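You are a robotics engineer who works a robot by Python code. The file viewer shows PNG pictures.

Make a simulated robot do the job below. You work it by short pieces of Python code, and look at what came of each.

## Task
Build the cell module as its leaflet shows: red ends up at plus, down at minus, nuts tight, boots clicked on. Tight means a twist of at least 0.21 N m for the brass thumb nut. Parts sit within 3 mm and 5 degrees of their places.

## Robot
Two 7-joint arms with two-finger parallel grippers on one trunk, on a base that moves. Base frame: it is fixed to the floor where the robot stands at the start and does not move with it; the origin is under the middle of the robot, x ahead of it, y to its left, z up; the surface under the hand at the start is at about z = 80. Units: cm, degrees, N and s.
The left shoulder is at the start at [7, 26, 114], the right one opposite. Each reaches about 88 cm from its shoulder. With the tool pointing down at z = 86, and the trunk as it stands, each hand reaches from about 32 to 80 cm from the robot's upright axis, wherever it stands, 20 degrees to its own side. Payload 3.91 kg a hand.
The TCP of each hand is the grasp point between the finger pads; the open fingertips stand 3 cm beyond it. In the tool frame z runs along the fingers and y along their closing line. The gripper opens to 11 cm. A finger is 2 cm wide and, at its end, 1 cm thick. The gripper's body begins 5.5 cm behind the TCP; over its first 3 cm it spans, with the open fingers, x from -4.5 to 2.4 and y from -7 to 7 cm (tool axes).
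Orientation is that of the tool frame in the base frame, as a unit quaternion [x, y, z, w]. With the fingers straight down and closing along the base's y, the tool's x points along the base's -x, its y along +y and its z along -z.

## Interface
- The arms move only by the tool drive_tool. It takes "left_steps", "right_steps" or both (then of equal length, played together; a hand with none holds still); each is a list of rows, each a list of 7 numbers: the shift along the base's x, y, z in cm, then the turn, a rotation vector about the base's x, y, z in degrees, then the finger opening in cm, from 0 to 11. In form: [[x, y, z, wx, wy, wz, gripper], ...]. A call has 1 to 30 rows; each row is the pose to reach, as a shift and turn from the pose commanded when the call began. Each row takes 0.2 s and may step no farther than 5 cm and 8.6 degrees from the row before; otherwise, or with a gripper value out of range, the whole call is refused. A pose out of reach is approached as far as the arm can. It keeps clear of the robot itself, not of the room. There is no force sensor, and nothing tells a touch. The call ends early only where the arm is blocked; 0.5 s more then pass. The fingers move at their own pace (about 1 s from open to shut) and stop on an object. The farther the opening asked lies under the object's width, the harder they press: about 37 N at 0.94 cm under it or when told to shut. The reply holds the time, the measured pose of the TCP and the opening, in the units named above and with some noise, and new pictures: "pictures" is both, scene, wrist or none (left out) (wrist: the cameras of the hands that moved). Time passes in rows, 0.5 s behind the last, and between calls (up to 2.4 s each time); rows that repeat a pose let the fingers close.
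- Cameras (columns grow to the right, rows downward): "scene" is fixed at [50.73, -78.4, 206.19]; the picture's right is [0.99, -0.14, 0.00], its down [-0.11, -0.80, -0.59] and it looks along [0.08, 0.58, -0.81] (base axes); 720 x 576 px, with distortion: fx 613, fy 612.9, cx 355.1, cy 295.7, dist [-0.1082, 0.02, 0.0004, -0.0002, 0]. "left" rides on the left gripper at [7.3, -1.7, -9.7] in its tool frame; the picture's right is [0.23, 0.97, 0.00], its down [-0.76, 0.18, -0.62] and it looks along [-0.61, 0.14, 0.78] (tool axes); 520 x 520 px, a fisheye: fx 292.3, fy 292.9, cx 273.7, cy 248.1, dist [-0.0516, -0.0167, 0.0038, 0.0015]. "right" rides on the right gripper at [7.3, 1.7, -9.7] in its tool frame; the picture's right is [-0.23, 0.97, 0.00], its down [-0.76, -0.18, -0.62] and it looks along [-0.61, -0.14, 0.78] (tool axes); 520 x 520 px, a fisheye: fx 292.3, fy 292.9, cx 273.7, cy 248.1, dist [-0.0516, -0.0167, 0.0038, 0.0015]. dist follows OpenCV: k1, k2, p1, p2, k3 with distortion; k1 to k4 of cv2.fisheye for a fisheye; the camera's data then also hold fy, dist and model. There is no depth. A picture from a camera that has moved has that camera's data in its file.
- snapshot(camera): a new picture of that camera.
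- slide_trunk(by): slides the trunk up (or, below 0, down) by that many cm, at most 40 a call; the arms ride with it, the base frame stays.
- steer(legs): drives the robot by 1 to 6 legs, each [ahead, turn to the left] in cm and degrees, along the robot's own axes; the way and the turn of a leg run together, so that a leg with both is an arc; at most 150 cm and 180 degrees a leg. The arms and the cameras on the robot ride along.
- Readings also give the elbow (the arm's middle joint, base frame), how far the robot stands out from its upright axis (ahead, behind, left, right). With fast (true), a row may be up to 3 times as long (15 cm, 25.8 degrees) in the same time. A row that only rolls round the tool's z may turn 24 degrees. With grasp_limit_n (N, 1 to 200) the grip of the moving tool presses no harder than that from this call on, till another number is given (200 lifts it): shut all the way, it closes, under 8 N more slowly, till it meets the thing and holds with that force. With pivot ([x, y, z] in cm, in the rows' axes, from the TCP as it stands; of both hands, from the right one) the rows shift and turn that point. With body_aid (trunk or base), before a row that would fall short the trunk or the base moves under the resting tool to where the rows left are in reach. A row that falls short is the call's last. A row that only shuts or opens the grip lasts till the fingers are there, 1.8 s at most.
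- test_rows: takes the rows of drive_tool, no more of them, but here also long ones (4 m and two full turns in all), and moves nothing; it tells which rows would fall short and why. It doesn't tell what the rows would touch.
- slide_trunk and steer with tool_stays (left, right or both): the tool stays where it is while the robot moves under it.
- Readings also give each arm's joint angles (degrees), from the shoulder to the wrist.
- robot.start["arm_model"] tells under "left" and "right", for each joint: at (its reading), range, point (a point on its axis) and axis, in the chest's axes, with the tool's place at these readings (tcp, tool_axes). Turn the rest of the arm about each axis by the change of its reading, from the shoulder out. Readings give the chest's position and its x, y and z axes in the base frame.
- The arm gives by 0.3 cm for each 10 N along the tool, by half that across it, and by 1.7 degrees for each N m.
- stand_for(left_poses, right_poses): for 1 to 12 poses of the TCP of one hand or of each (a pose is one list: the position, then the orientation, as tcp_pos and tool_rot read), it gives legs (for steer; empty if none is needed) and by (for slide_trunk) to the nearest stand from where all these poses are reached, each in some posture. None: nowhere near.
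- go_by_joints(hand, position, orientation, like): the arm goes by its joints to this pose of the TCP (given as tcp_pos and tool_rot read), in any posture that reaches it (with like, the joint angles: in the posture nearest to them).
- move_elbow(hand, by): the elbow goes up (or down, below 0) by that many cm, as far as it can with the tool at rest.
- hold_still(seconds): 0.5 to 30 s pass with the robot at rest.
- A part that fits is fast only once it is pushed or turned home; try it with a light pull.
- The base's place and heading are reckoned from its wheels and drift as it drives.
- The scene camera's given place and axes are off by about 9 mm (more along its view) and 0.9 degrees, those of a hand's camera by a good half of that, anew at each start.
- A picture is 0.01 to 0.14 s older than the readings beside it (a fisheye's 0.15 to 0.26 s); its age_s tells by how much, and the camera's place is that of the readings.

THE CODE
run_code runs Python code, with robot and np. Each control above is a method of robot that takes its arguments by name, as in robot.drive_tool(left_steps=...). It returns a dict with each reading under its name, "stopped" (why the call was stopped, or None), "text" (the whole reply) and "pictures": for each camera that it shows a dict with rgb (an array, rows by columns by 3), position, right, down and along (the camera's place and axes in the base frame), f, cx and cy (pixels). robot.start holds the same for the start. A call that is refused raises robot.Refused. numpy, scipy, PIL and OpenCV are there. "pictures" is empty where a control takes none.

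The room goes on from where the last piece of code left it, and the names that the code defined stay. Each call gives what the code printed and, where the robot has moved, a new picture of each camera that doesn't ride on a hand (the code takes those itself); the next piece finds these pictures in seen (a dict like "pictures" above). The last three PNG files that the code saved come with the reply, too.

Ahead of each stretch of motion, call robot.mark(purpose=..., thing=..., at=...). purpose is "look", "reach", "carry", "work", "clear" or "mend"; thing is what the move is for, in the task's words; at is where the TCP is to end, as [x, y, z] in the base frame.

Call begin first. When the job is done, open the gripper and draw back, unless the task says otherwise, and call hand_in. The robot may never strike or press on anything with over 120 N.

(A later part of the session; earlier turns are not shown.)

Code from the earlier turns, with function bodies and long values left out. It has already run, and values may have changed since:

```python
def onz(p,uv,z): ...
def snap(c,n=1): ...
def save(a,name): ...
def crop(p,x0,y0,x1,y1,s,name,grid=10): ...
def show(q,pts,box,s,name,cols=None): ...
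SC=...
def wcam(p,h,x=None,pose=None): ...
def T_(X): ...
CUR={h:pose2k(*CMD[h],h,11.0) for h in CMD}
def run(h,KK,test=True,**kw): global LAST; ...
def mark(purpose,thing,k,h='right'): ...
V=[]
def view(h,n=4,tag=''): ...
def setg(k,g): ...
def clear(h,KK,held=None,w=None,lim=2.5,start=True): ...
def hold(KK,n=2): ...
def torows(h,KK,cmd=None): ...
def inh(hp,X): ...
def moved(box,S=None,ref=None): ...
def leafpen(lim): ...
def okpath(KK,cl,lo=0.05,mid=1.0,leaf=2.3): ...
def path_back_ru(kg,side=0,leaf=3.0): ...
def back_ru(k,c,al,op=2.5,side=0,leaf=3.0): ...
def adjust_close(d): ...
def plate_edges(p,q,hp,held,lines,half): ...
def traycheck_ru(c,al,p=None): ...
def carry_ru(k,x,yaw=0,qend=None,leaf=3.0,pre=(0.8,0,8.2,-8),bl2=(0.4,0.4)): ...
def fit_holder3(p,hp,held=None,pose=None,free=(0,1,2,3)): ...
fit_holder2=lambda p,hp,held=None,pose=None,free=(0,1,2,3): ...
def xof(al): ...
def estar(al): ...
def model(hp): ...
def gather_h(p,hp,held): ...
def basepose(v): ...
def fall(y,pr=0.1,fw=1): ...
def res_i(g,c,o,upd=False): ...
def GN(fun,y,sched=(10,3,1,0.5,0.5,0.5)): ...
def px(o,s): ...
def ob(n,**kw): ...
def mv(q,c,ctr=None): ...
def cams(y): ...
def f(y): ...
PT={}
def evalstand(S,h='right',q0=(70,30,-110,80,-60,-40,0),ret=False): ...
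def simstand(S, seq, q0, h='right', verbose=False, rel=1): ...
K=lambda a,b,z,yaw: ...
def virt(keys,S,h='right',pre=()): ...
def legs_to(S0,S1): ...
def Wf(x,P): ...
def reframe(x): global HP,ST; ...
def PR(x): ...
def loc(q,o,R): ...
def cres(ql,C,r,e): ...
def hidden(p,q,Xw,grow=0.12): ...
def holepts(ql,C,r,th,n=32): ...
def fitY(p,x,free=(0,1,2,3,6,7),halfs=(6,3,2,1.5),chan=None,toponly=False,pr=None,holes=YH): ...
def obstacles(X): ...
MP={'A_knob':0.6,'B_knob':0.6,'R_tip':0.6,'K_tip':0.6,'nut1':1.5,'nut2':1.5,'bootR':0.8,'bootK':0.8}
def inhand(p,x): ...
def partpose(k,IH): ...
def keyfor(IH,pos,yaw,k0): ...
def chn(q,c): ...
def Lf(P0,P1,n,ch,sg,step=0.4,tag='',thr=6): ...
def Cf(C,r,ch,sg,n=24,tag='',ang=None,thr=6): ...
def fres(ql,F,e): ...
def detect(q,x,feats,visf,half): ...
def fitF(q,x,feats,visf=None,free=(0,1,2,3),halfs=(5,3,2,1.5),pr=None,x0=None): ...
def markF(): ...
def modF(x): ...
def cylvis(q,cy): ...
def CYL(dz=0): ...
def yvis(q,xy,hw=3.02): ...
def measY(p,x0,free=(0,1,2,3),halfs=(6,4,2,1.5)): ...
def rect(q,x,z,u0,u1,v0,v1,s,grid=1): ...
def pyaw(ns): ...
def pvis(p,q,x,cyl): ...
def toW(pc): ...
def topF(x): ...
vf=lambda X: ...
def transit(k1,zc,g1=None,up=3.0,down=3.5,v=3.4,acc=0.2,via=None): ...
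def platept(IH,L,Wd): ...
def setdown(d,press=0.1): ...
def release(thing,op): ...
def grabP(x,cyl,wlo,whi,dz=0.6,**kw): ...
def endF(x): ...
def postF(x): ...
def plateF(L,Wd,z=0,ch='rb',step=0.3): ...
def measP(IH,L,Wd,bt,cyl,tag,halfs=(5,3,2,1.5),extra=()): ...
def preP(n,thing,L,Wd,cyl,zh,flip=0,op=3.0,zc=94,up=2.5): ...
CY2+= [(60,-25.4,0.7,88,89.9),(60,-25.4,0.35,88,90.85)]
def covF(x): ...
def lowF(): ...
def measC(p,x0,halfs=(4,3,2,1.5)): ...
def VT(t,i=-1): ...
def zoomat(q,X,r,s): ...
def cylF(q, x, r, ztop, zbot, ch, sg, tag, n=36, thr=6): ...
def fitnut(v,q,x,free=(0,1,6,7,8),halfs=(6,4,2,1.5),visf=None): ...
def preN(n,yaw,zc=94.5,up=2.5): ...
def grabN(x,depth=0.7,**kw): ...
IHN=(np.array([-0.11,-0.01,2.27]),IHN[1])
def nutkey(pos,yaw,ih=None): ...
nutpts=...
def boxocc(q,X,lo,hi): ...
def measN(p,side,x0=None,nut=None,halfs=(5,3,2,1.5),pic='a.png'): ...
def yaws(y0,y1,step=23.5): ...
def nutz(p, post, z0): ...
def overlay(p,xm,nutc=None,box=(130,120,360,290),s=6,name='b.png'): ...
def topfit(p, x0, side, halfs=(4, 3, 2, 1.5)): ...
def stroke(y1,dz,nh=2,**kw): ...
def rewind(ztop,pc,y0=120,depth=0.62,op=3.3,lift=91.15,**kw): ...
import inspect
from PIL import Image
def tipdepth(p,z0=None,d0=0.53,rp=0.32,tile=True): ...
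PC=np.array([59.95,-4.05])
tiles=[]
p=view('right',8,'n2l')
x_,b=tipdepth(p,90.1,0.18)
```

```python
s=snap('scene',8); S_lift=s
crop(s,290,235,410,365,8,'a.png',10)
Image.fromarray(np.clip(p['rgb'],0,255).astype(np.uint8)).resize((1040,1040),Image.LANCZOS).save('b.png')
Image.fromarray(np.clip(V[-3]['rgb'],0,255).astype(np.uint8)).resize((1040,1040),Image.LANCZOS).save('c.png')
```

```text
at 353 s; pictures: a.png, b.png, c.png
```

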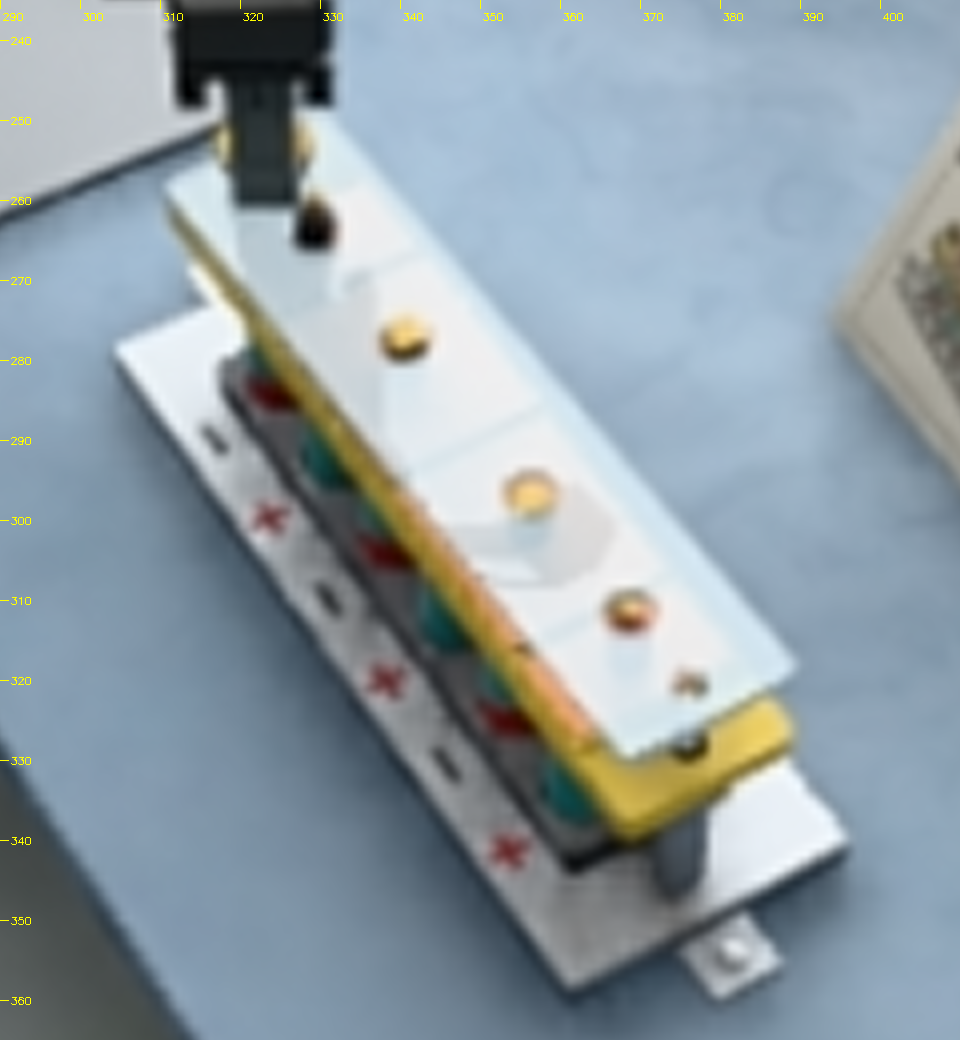

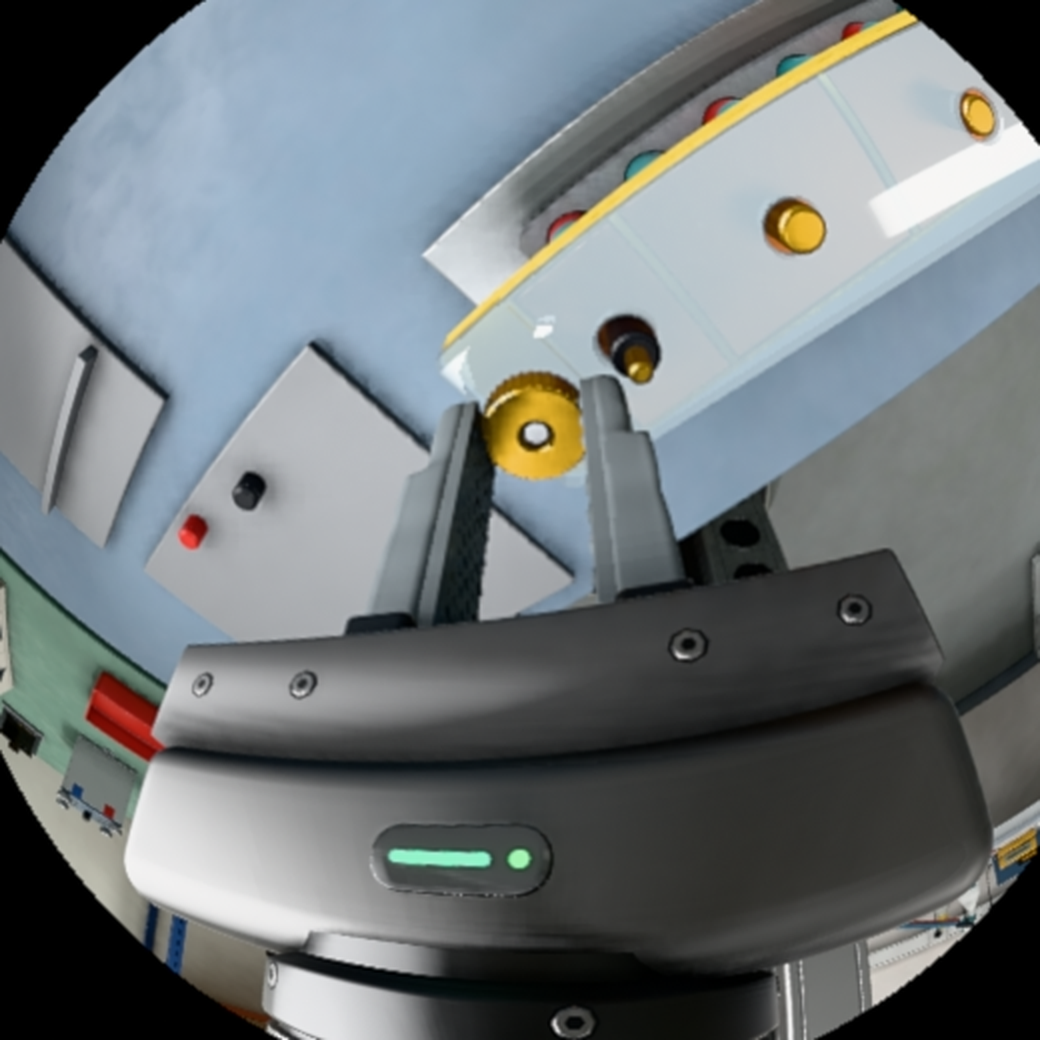

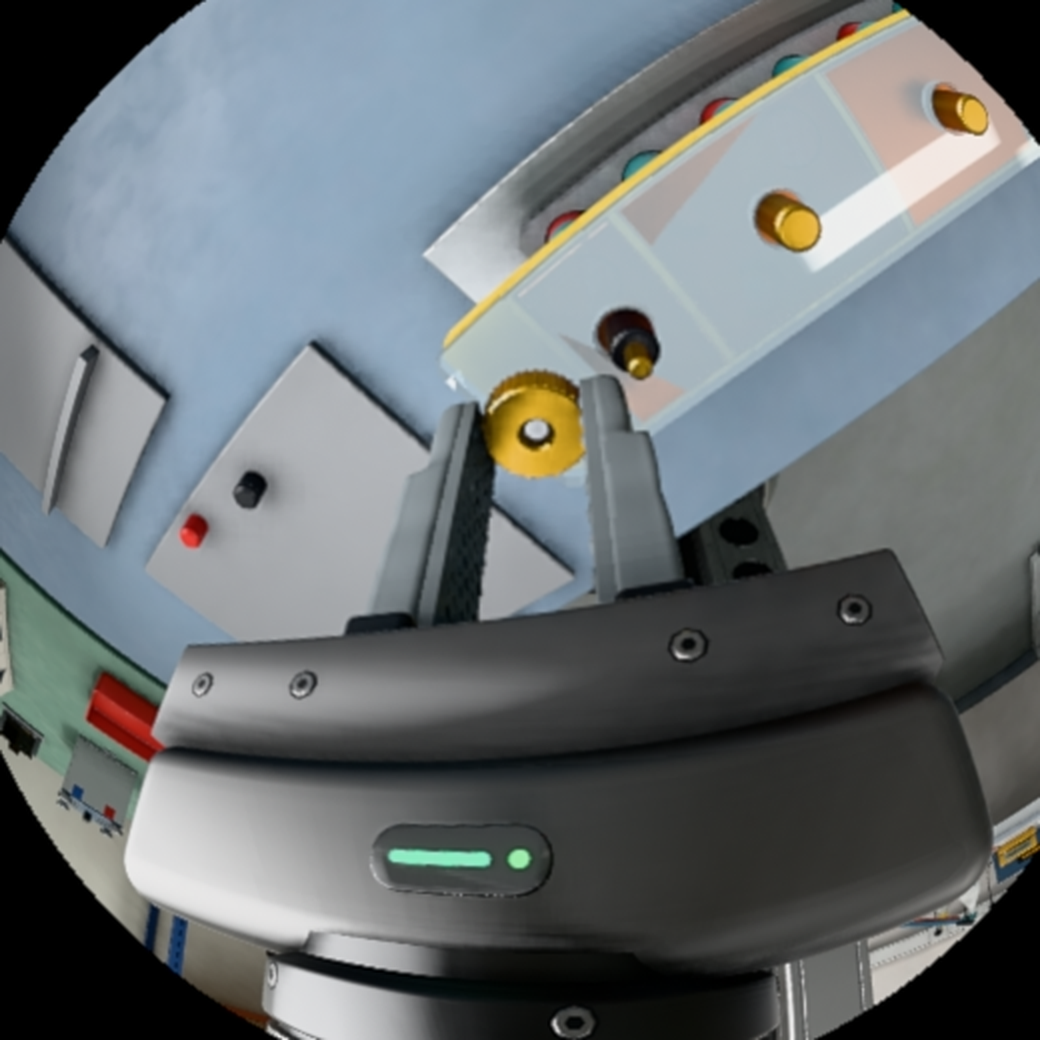

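```python
print([ (k,type(v).__name__) for k,v in SC.items()][:14])
tiles=[]
idx=[i for i,v in enumerate(V) if v['tag'] in ('n2h','n2j','n2l')]
for i in idx:
    tiles.append(crop(V[i],270,0,520,230,2.6,None,20))
idx2=[i for i,v in enumerate(V) if v['tag'] in ('n2g','n2i','n2k')]
t2=[crop(V[i],0,140,250,330,2.6,None,20) for i in idx2]
save(np.vstack([np.hstack(tiles),np.hstack(t2)]),'a.png')
crop(V[idx[-1]],280,10,520,230,6,'b.png',20);
```

```text
[('left', 'list'), ('right', 'list')]
at 353 s; pictures: a.png, b.png
```

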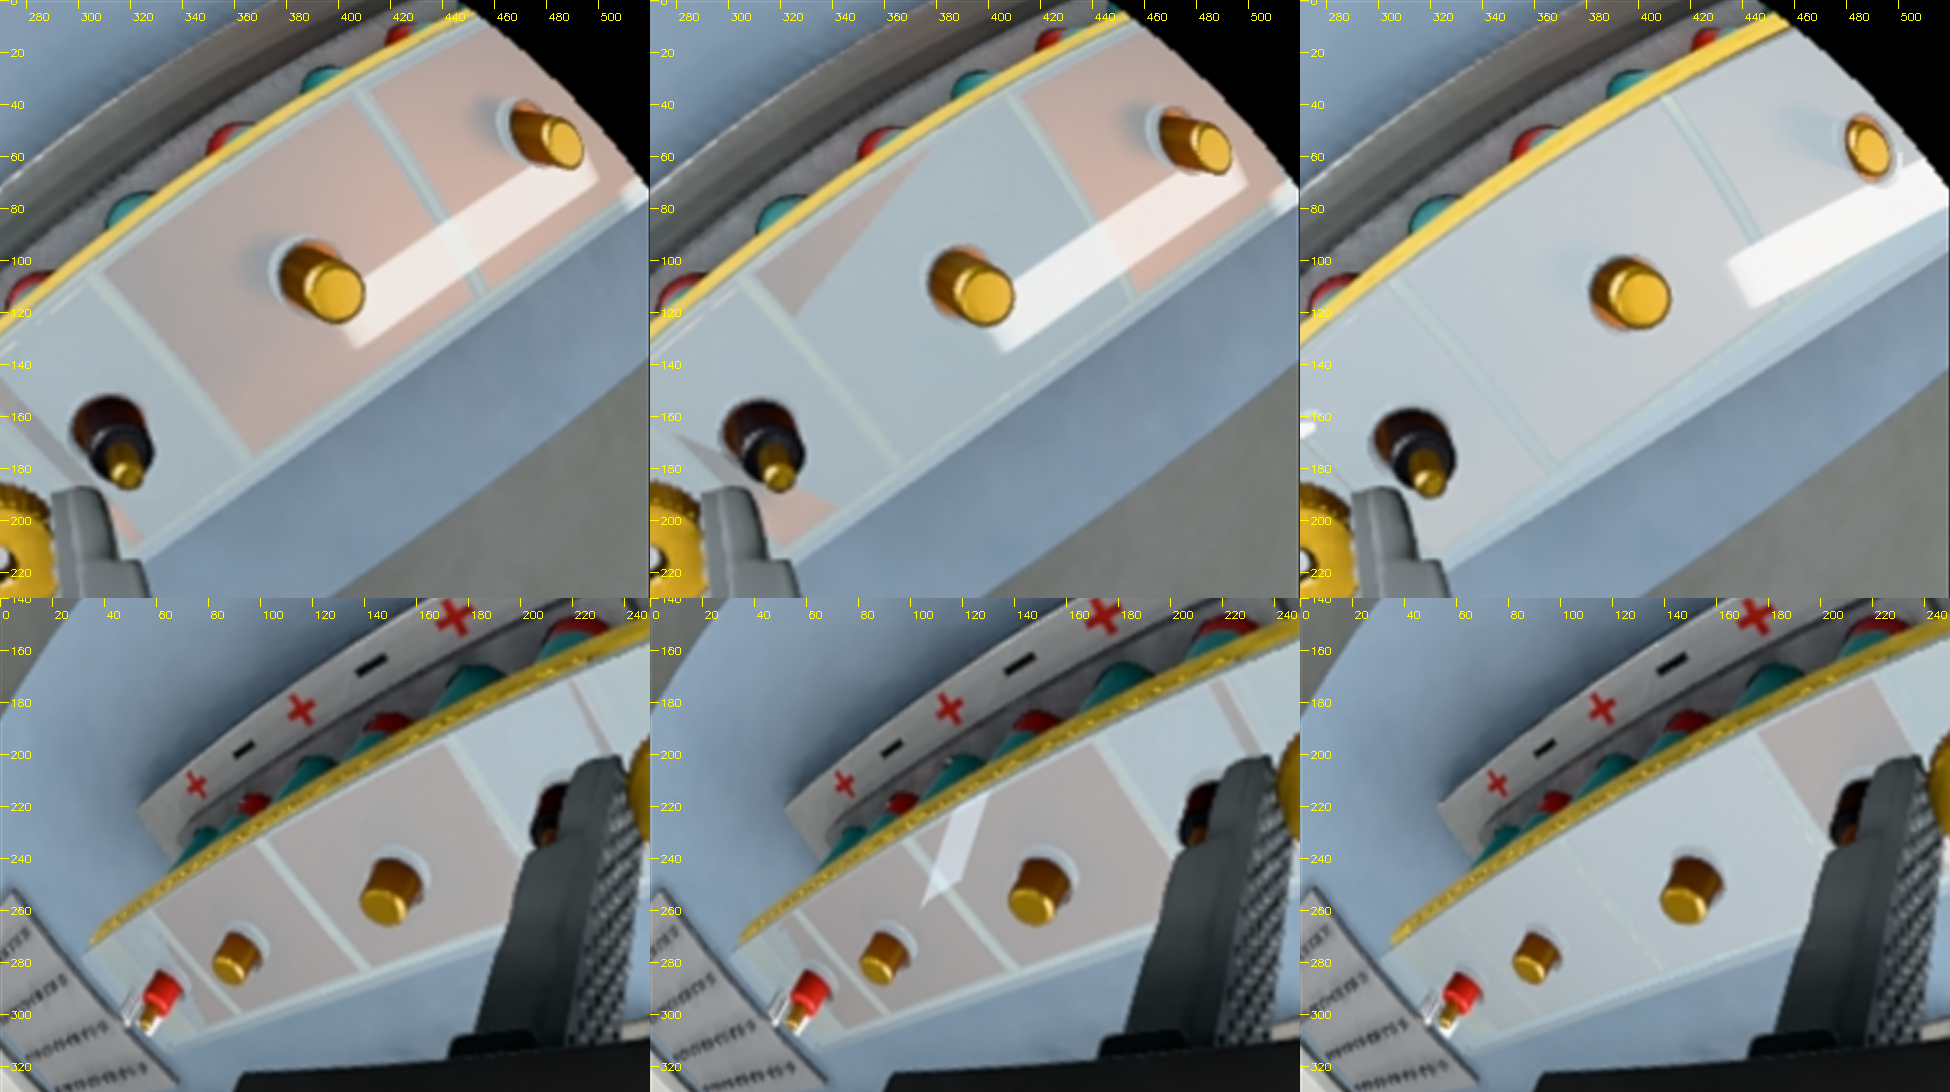

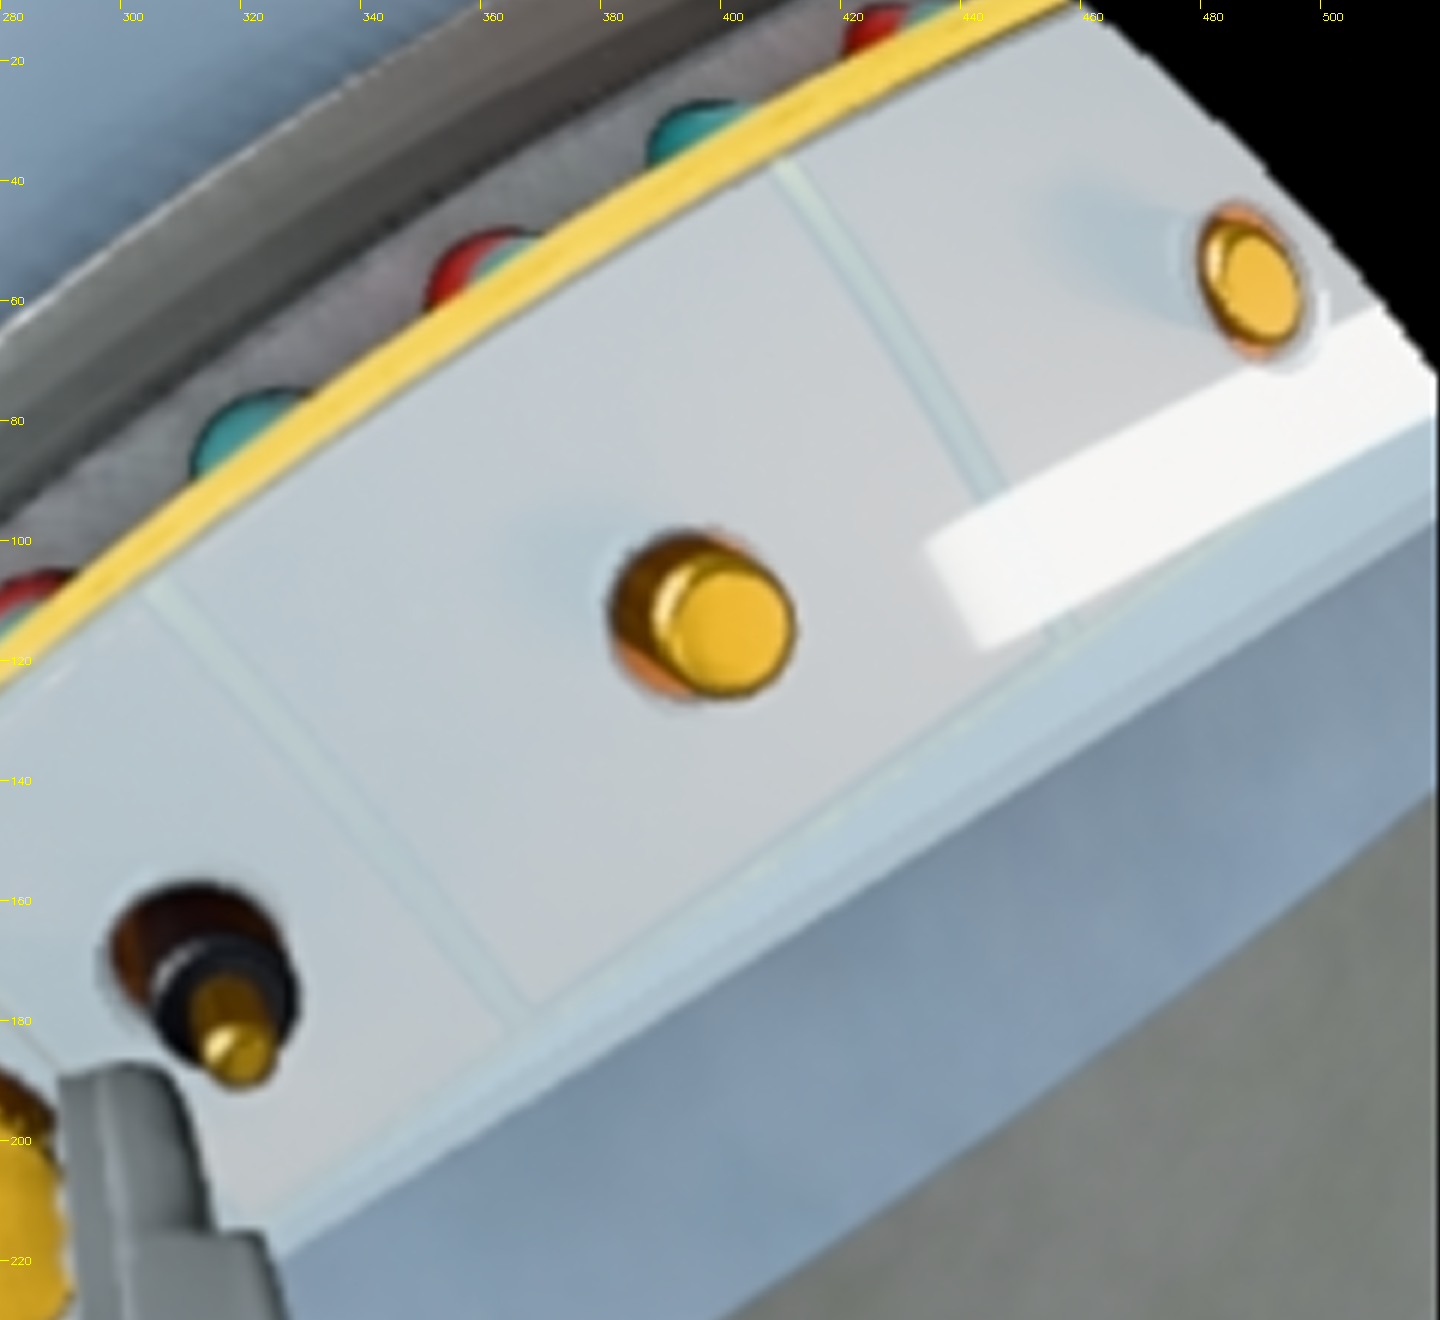

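```python
mark('mend','brass thumb nut',[*PC,89.6,128,0,-180,0])
k0=CUR['right'].copy(); ys=yaws(k0[3],128,15)
run('right',hold(np.array([np.r_[k0[:2],k0[2]+0.04*(y-k0[3])/158,y,k0[4:]] for y in ys]),2))
p=view('right',8,'n2back'); s=snap('scene',8); crop(s,290,235,410,365,7,'a.png',10)
Image.fromarray(np.clip(p['rgb'],0,255).astype(np.uint8)).resize((1040,1040),Image.LANCZOS).save('b.png')
```

```text
t=355.8 n=14 err [-0.19 -0.31  0.17] [-0.07 -0.09 -0.27] grip 2.55 q [   5.   95.  -79.  113.  -16.  -17. -162.] trunk 140.94
at 356 s; pictures: scene, a.png, b.png
```

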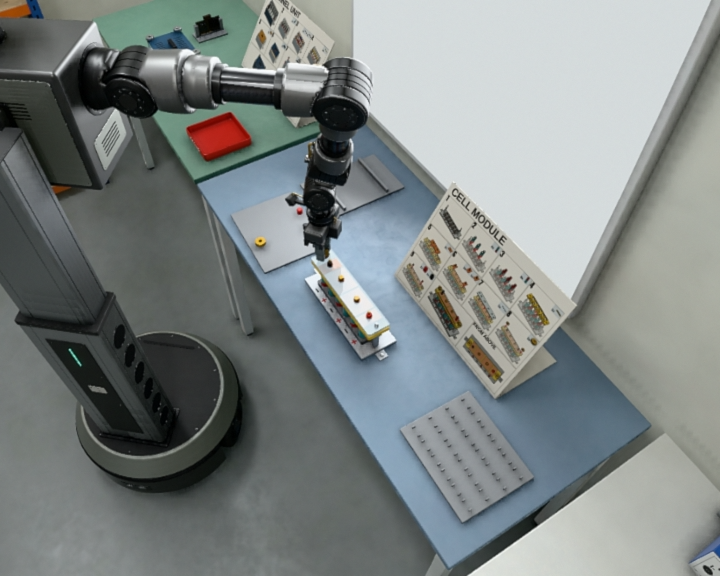

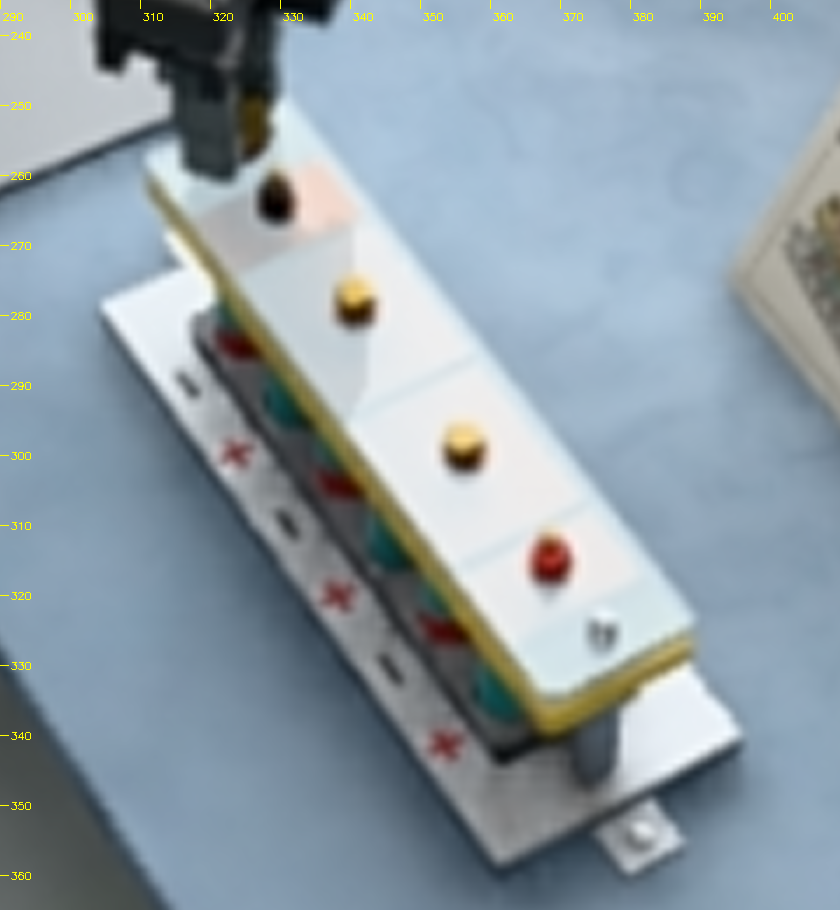

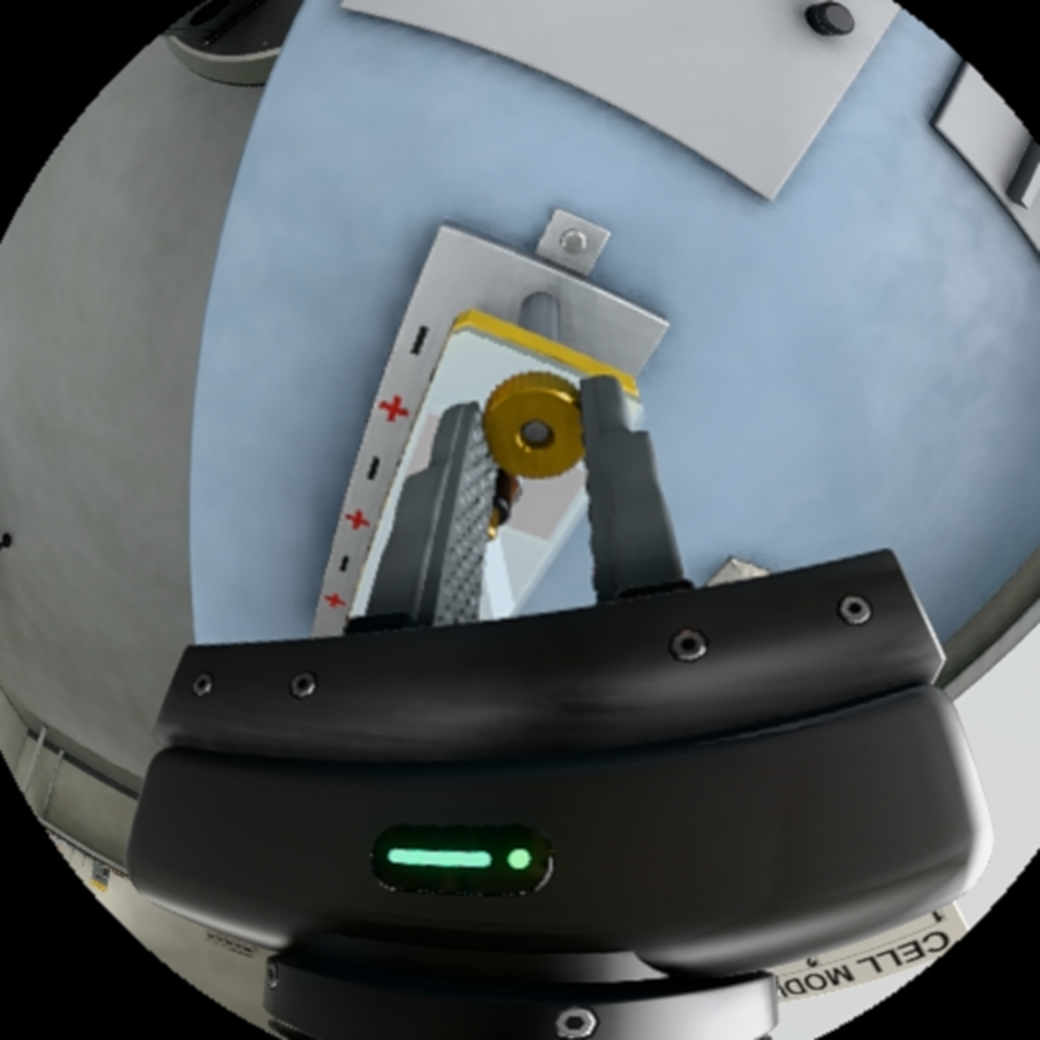

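```python
FLAT_L=128
CY2.append((60,-4.2,1.45,89,90.45))
k0=setg(CUR['right'],3.3); mark('clear','brass thumb nut',k0+[0,0,4,0,0,0,0,0]); run('right',k0[None],test=False)
print(PT['nut1'],MP.keys())
kg=np.array([*PT['nut1'][:2],83.3,115,0,-180,4.2,0]); KK=transit(kg,93.5,g1=3.3,up=2.0,down=2.5); print(KK.round(1)); print(clear('right',KK[2:],w=4.2,lim=2.5,start=False)); print(robot.test_rows(right_steps=torows('right',KK))['text'][:200])
```

```text
t=357.1 n=1 err [-0.21 -0.21  0.1 ] [-0.16 -0.02 -0.52] grip 3.29 q [   5.   95.  -79.  113.  -17.  -17. -162.] trunk 140.96 
[50.7  14.45 82.05] dict_keys(['nut1', 'bootR', 'bootK'])
[[  60.    -4.    90.4  128.     0.  -180.     3.3    0. ]
 [  59.9   -4.    92.   128.     0.  -180.     3.3    0. ]
 [  59.    -2.2   93.3  126.7    0.  -180.     3.4    0. ]
 [  57.6    0.6   93.5  124.8    0.  -180.     3.5    0. ]
 [  56.2    3.4   93.5  122.8    0.  -180.     3.7    0. ]
 [  54.8    6.2   93.5  120.8    0.  -180.     3.8    0. ]
 [  53.5    8.9   93.5  118.9    0.  -180.     3.9    0. ]
 [  52.1   11.7   93.1  116.9    0.  -180.     4.1    0. ]
 [  51.1   13.6   91.   115.6    0.  -180.     4.2    0. ]
 [  50.8   14.3   88.3  115.1    0.  -180.     4.2    0. ]
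 [  50.7   14.4   86.1  115.     0.  -180.     4.2    0. ]
 [  50.7   14.4   84.5  115.     0.  -180.     4.2    0. ]
 [  50.7   14.4   83.6  115.     0.  -180.     4.2    0. ]
 [  50.7   14.4   83.3  115.     0.  -180.     4.2    0. ]
 [  50.7   14.4   83.3  115.     0.  -180.     4.2    0. ]
 [  50.7   14.4   83.3  115.     0.  -180.     4.2    0. ]]
{('finger', 'parts'): (1.39, 13.0), ('finger', 'mat'): (2.35, 13.0)}
every row is in reach
at 357 s; pictures: scene
```

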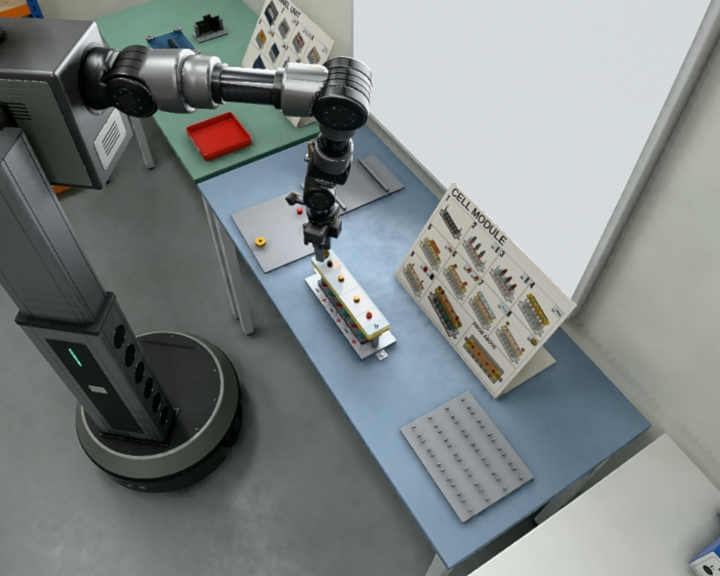

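```python
mark('reach','brass thumb nut',np.r_[kg[:2],81.35,kg[3:]]); run('right',KK)
p=view('right',8,'nut1pre'); q=wcam(p,'right',pose=p['cmd'])
xN,E,st,sd=fitnut(p,q,[*PT['nut1'],0,0,0,1.41,0.9,0.47],free=(0,1,2),halfs=(8,5,3,2,1.5)); print(xN.round(2),st,sd.round(2)); show(q,E,(130,80,400,310),4.3,'a.png')
```

```text
t=360.4 n=16 err [-0.1  -0.24  0.09] [-0.25 -0.24 -0.4 ] grip 4.17 q [  12.   65.  -65.  118.  -53.  -44. -125.] trunk 140.96 
[50.75 14.4  81.97  0.    0.    0.    1.41  0.9   0.47] {'top': (19, 0.11, 0.14), 'bot': (15, -0.15, 0.15), 'hole': (12, 0.17, 0.6)} [0.01 0.03 0.05]
at 360 s; pictures: scene, a.png
```

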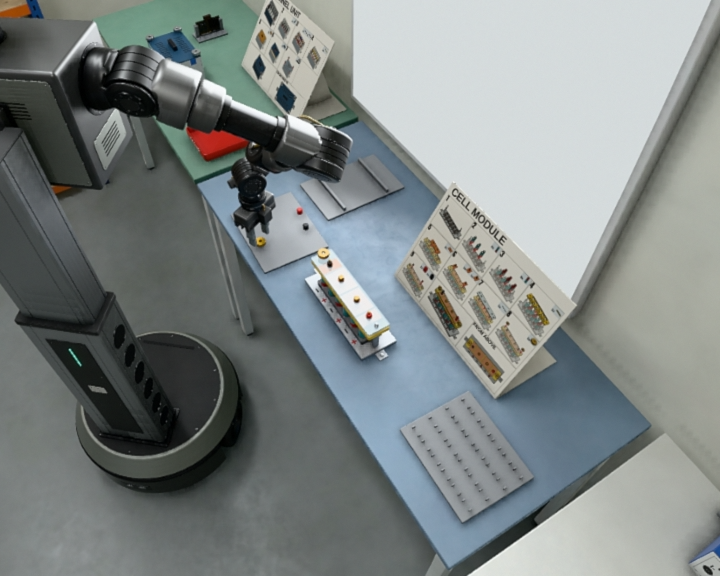

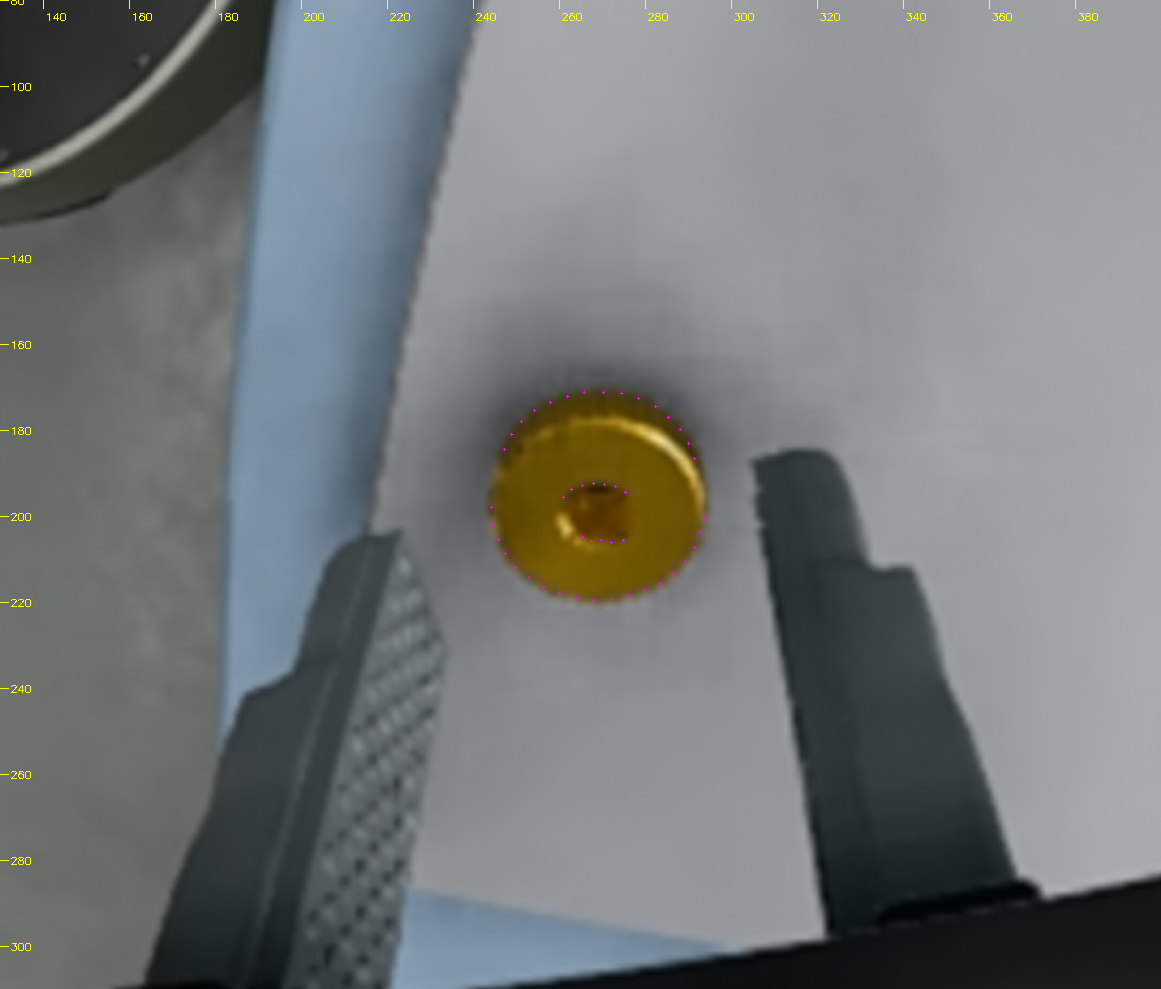

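```python
IHN_old=IHN; IHN=grabN(xN,0.68,grasp_limit_n=16); print(IHN_old[0].round(2))
```

```text
t=362.9 n=6 err [-0.23 -0.35  0.18] [-0.33 -0.16 -0.4 ] grip 2.71 q [  11.   64.  -65.  114.  -49.  -44. -129.] trunk 140.96 
[50.75 14.39 81.94  0.    0.    0.    1.41  0.9   0.47] {'top': (9, 0.06, 0.11), 'bot': (11, -0.03, 0.1), 'hole': (8, -0.1, 0.92)} [0.01 0.03 0.05] [-0.   -0.    2.35]
[-0.11 -0.01  2.27]
at 363 s; pictures: scene, b.png
```

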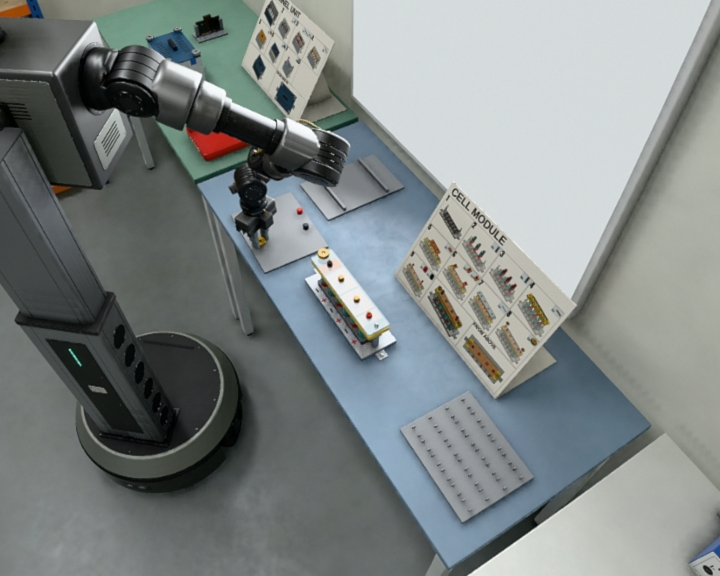

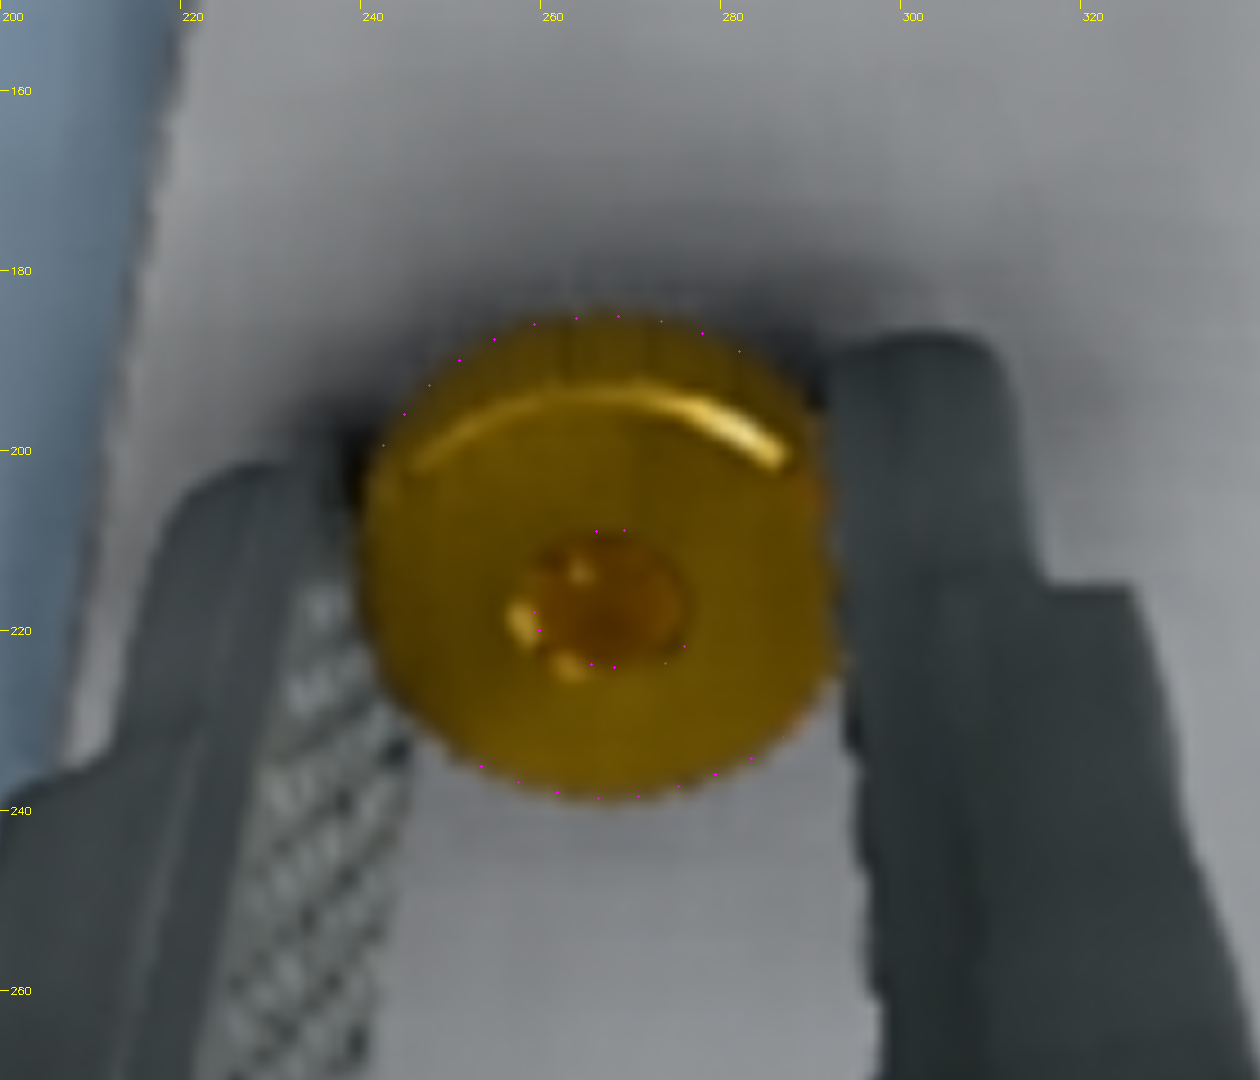

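```python
del MP['nut1']
PCR=np.array([59.78,-28.68]); kh=nutkey((*PCR,92.15),115); KK=transit(kh,94.5,up=3,down=1.8)
print(len(KK),KK[::2].round(1)); cl=clear('right',KK[3:],nutpts(IHN) if False else None,w=2.7,lim=2.5,start=False); print(cl)
print(robot.test_rows(right_steps=torows('right',KK))['text'][:300])
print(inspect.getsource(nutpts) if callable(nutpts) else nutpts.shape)
```

```text
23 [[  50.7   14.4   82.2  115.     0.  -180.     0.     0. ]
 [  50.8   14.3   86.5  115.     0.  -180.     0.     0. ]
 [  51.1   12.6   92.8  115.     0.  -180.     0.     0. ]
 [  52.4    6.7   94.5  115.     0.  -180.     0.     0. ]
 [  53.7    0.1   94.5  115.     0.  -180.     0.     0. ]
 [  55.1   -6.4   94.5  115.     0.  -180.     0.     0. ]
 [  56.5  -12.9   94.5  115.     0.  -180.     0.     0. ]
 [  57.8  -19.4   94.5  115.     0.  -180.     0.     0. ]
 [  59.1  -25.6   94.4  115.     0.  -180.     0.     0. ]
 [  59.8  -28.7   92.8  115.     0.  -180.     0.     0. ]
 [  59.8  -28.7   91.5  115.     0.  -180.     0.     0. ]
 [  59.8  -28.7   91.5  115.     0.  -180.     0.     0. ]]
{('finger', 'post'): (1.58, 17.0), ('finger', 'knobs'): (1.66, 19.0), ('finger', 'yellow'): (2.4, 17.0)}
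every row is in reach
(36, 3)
at 363 s; pictures: scene
```

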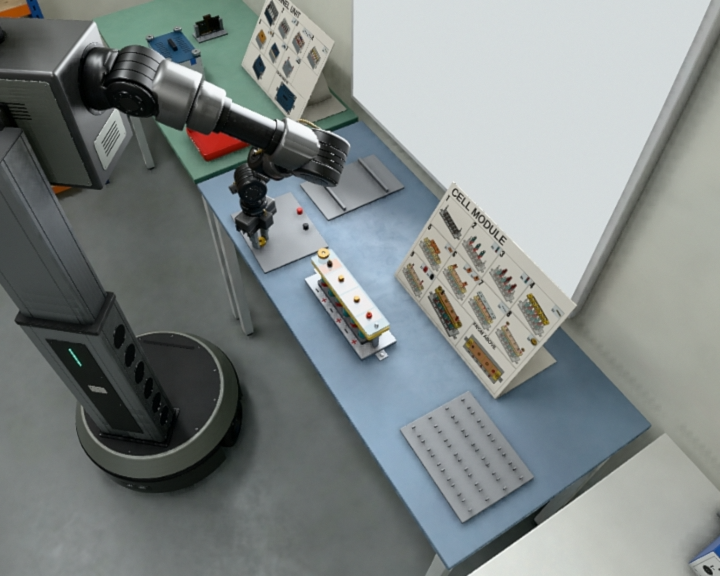

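```python
mark('carry','brass thumb nut',nutkey((*PCR,90.75),115)); run('right',KK)
p=view('right',8,'N1hover'); q=wcam(p,'right',pose=p['cmd'])
x2,E,st,sd=fitnut(p,q,[*PCR,92.15,0,0,0,1.41,0.9,0.47],free=(0,1,2),halfs=(5,3,2,1.5)); print(x2.round(2),st,inhand(p,x2)[0].round(2))
xm,post=measN(p,-1,[59.78,-16.47,82.35,0,0,0])
Image.fromarray(np.clip(p['rgb'],0,255).astype(np.uint8)).resize((1040,1040),Image.LANCZOS).save('b.png')
```

```text
t=367.6 n=23 err [-0.24 -0.35  0.02] [-0.16 -0.16 -0.4 ] grip 2.71 q [  -8.   93. -113.   80.   31.   11. -149.] trunk 141.1 
[ 59.81 -28.76  91.99   0.     0.     0.     1.41   0.9    0.47] {'top': (9, 0.06, 0.14), 'bot': (11, 0.03, 0.07), 'hole': (17, -0.42, 0.64)} [-0.09 -0.01  2.51]
 module [ 59.88 -16.24  82.18   0.09] {'mark': (31, 0.26, 0.43), 'front': (27, -0.09, 0.1), 'right': (2, -0.18, 0.18)} [0.019 0.024 0.089 0.11 ]
 post by model [ 59.9  -28.44] by foot [ 59.9  -28.44] {}
at 368 s; pictures: scene, a.png, b.png
```

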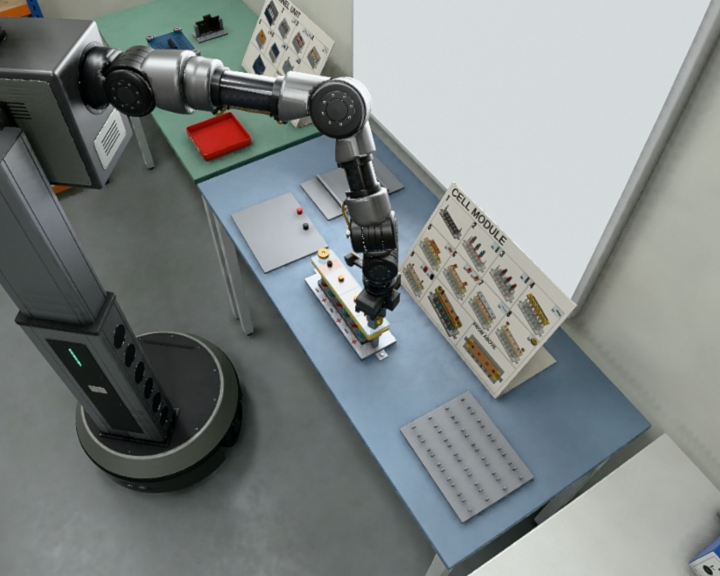

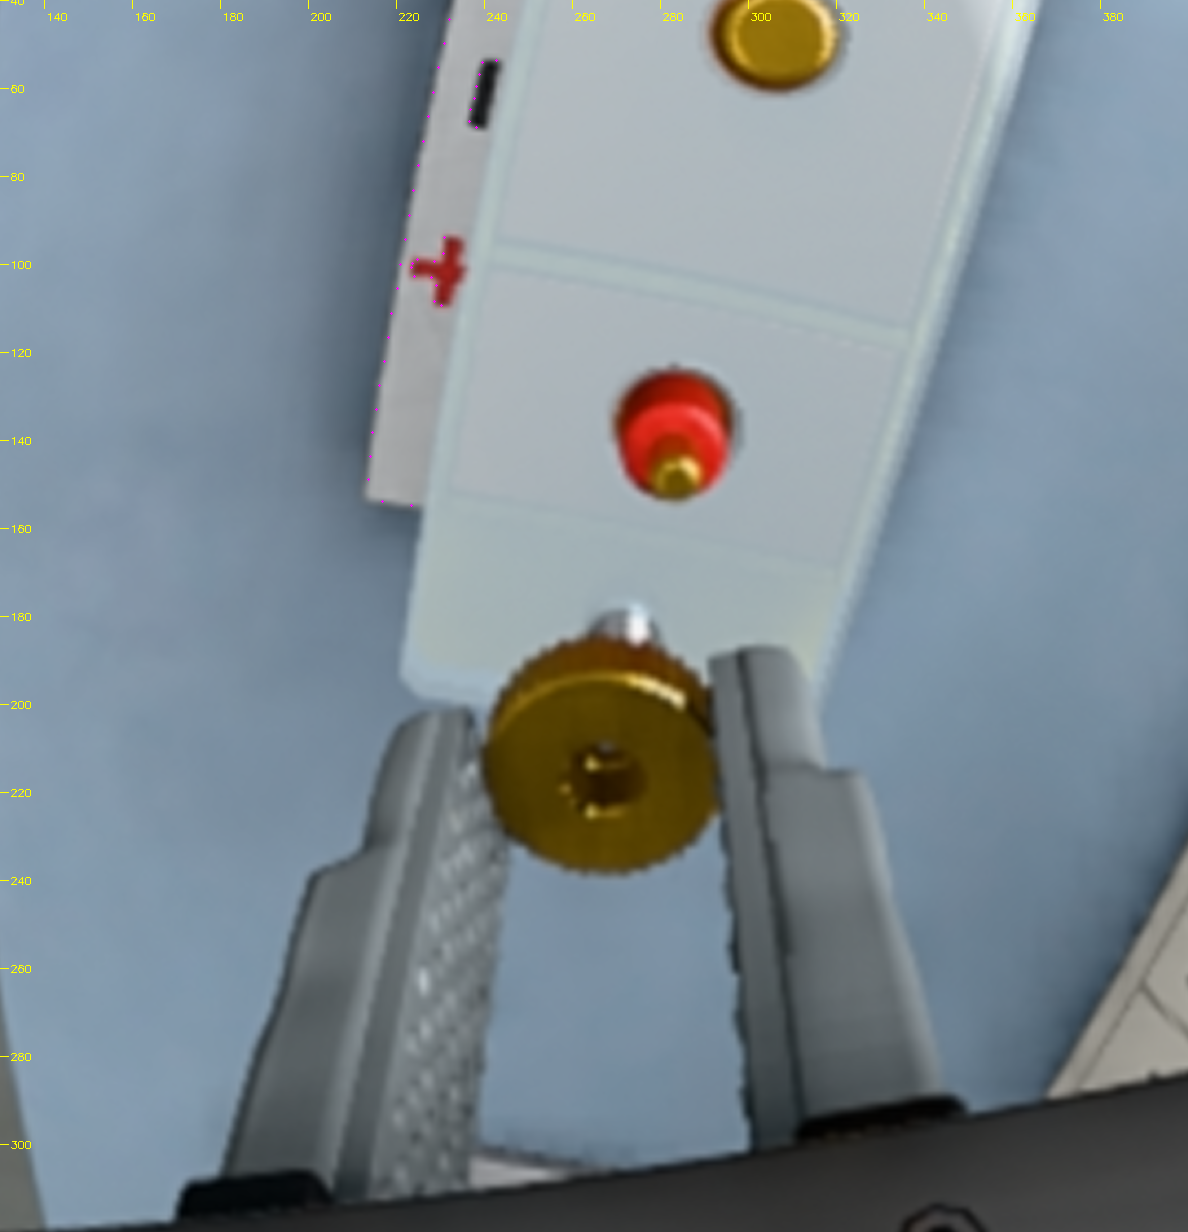

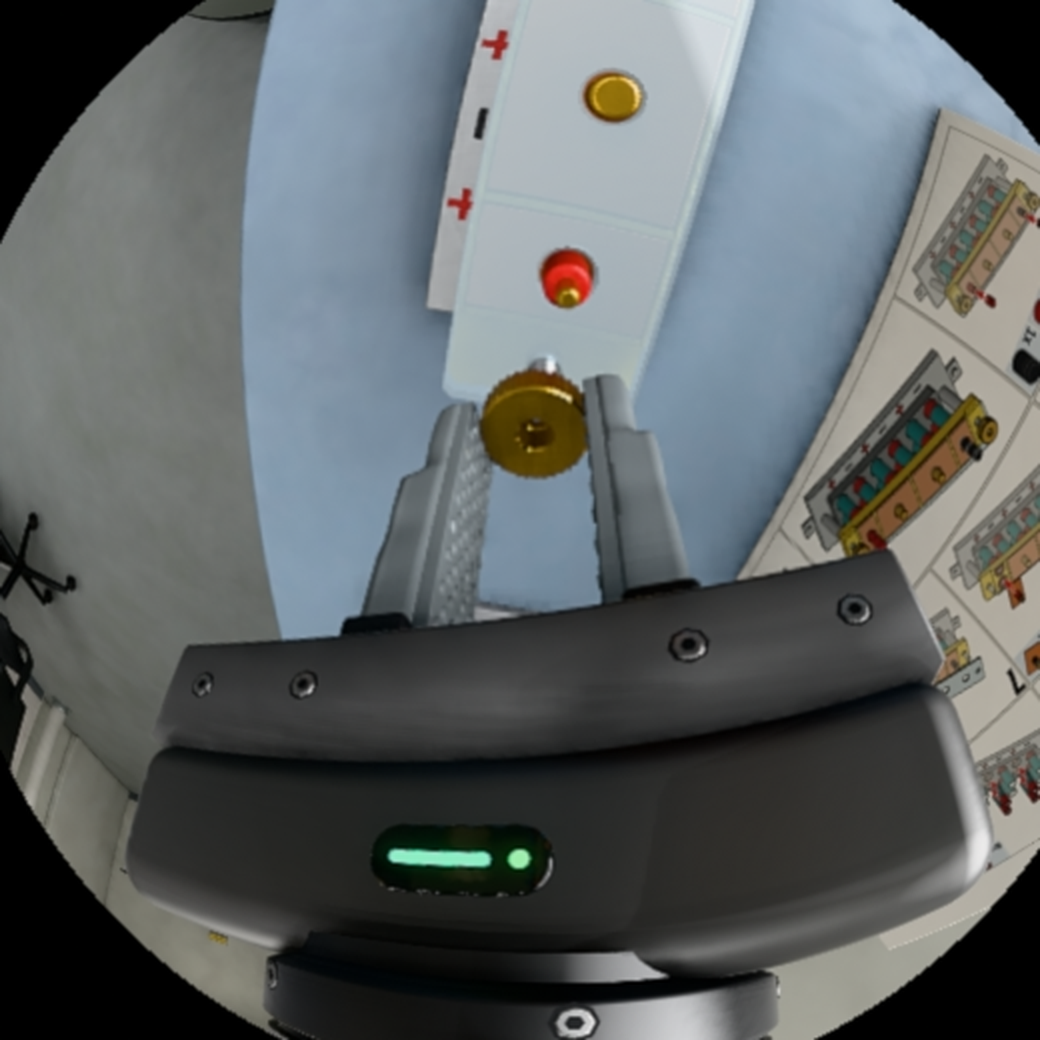

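```python
for zm in (82.18,82.33):
    xs,E3,st,sd=fitF(q,np.r_[xm[:2],zm,xm[3:6],0.3],lambda x:[Cf([0,-9,8.3],x[6],'G',1,20,'tip',thr=5)],None,free=(0,1),halfs=(3,2,1.5)); print(zm,'by tip',(xs[:2]+[0,-9]).round(2),st)
    for nm,uv,z in (('tip',(283.3,148.5),8.32),('linktop',(307.0,47.5),7.38),('posthole edge',(272.5,177.3),6.64),('post mid',(272.0,186),6.75)):
        print('  ',nm,T_(onz(q,uv,zm+z)).round(2))
crop(p,240,110,320,200,12,'a.png',5);
print(T_(q['position']).round(2))
```

```text
82.18 by tip [ 59.85 -25.16] {'tip': (1, 0.0, 0.0)}
   tip [ 59.91 -25.42  90.5 ]
   linktop [ 59.89 -19.84  89.56]
   posthole edge [ 59.86 -27.92  88.82]
   post mid [ 59.94 -28.44  88.93]
82.33 by tip [ 59.91 -25.37] {'tip': (6, 0.01, 0.16)}
   tip [ 59.89 -25.37  90.65]
   linktop [ 59.88 -19.85  89.71]
   posthole edge [ 59.85 -27.85  88.97]
   post mid [ 59.93 -28.37  89.08]
[ 58.47 -20.7  104.79]
at 368 s; pictures: a.png
```

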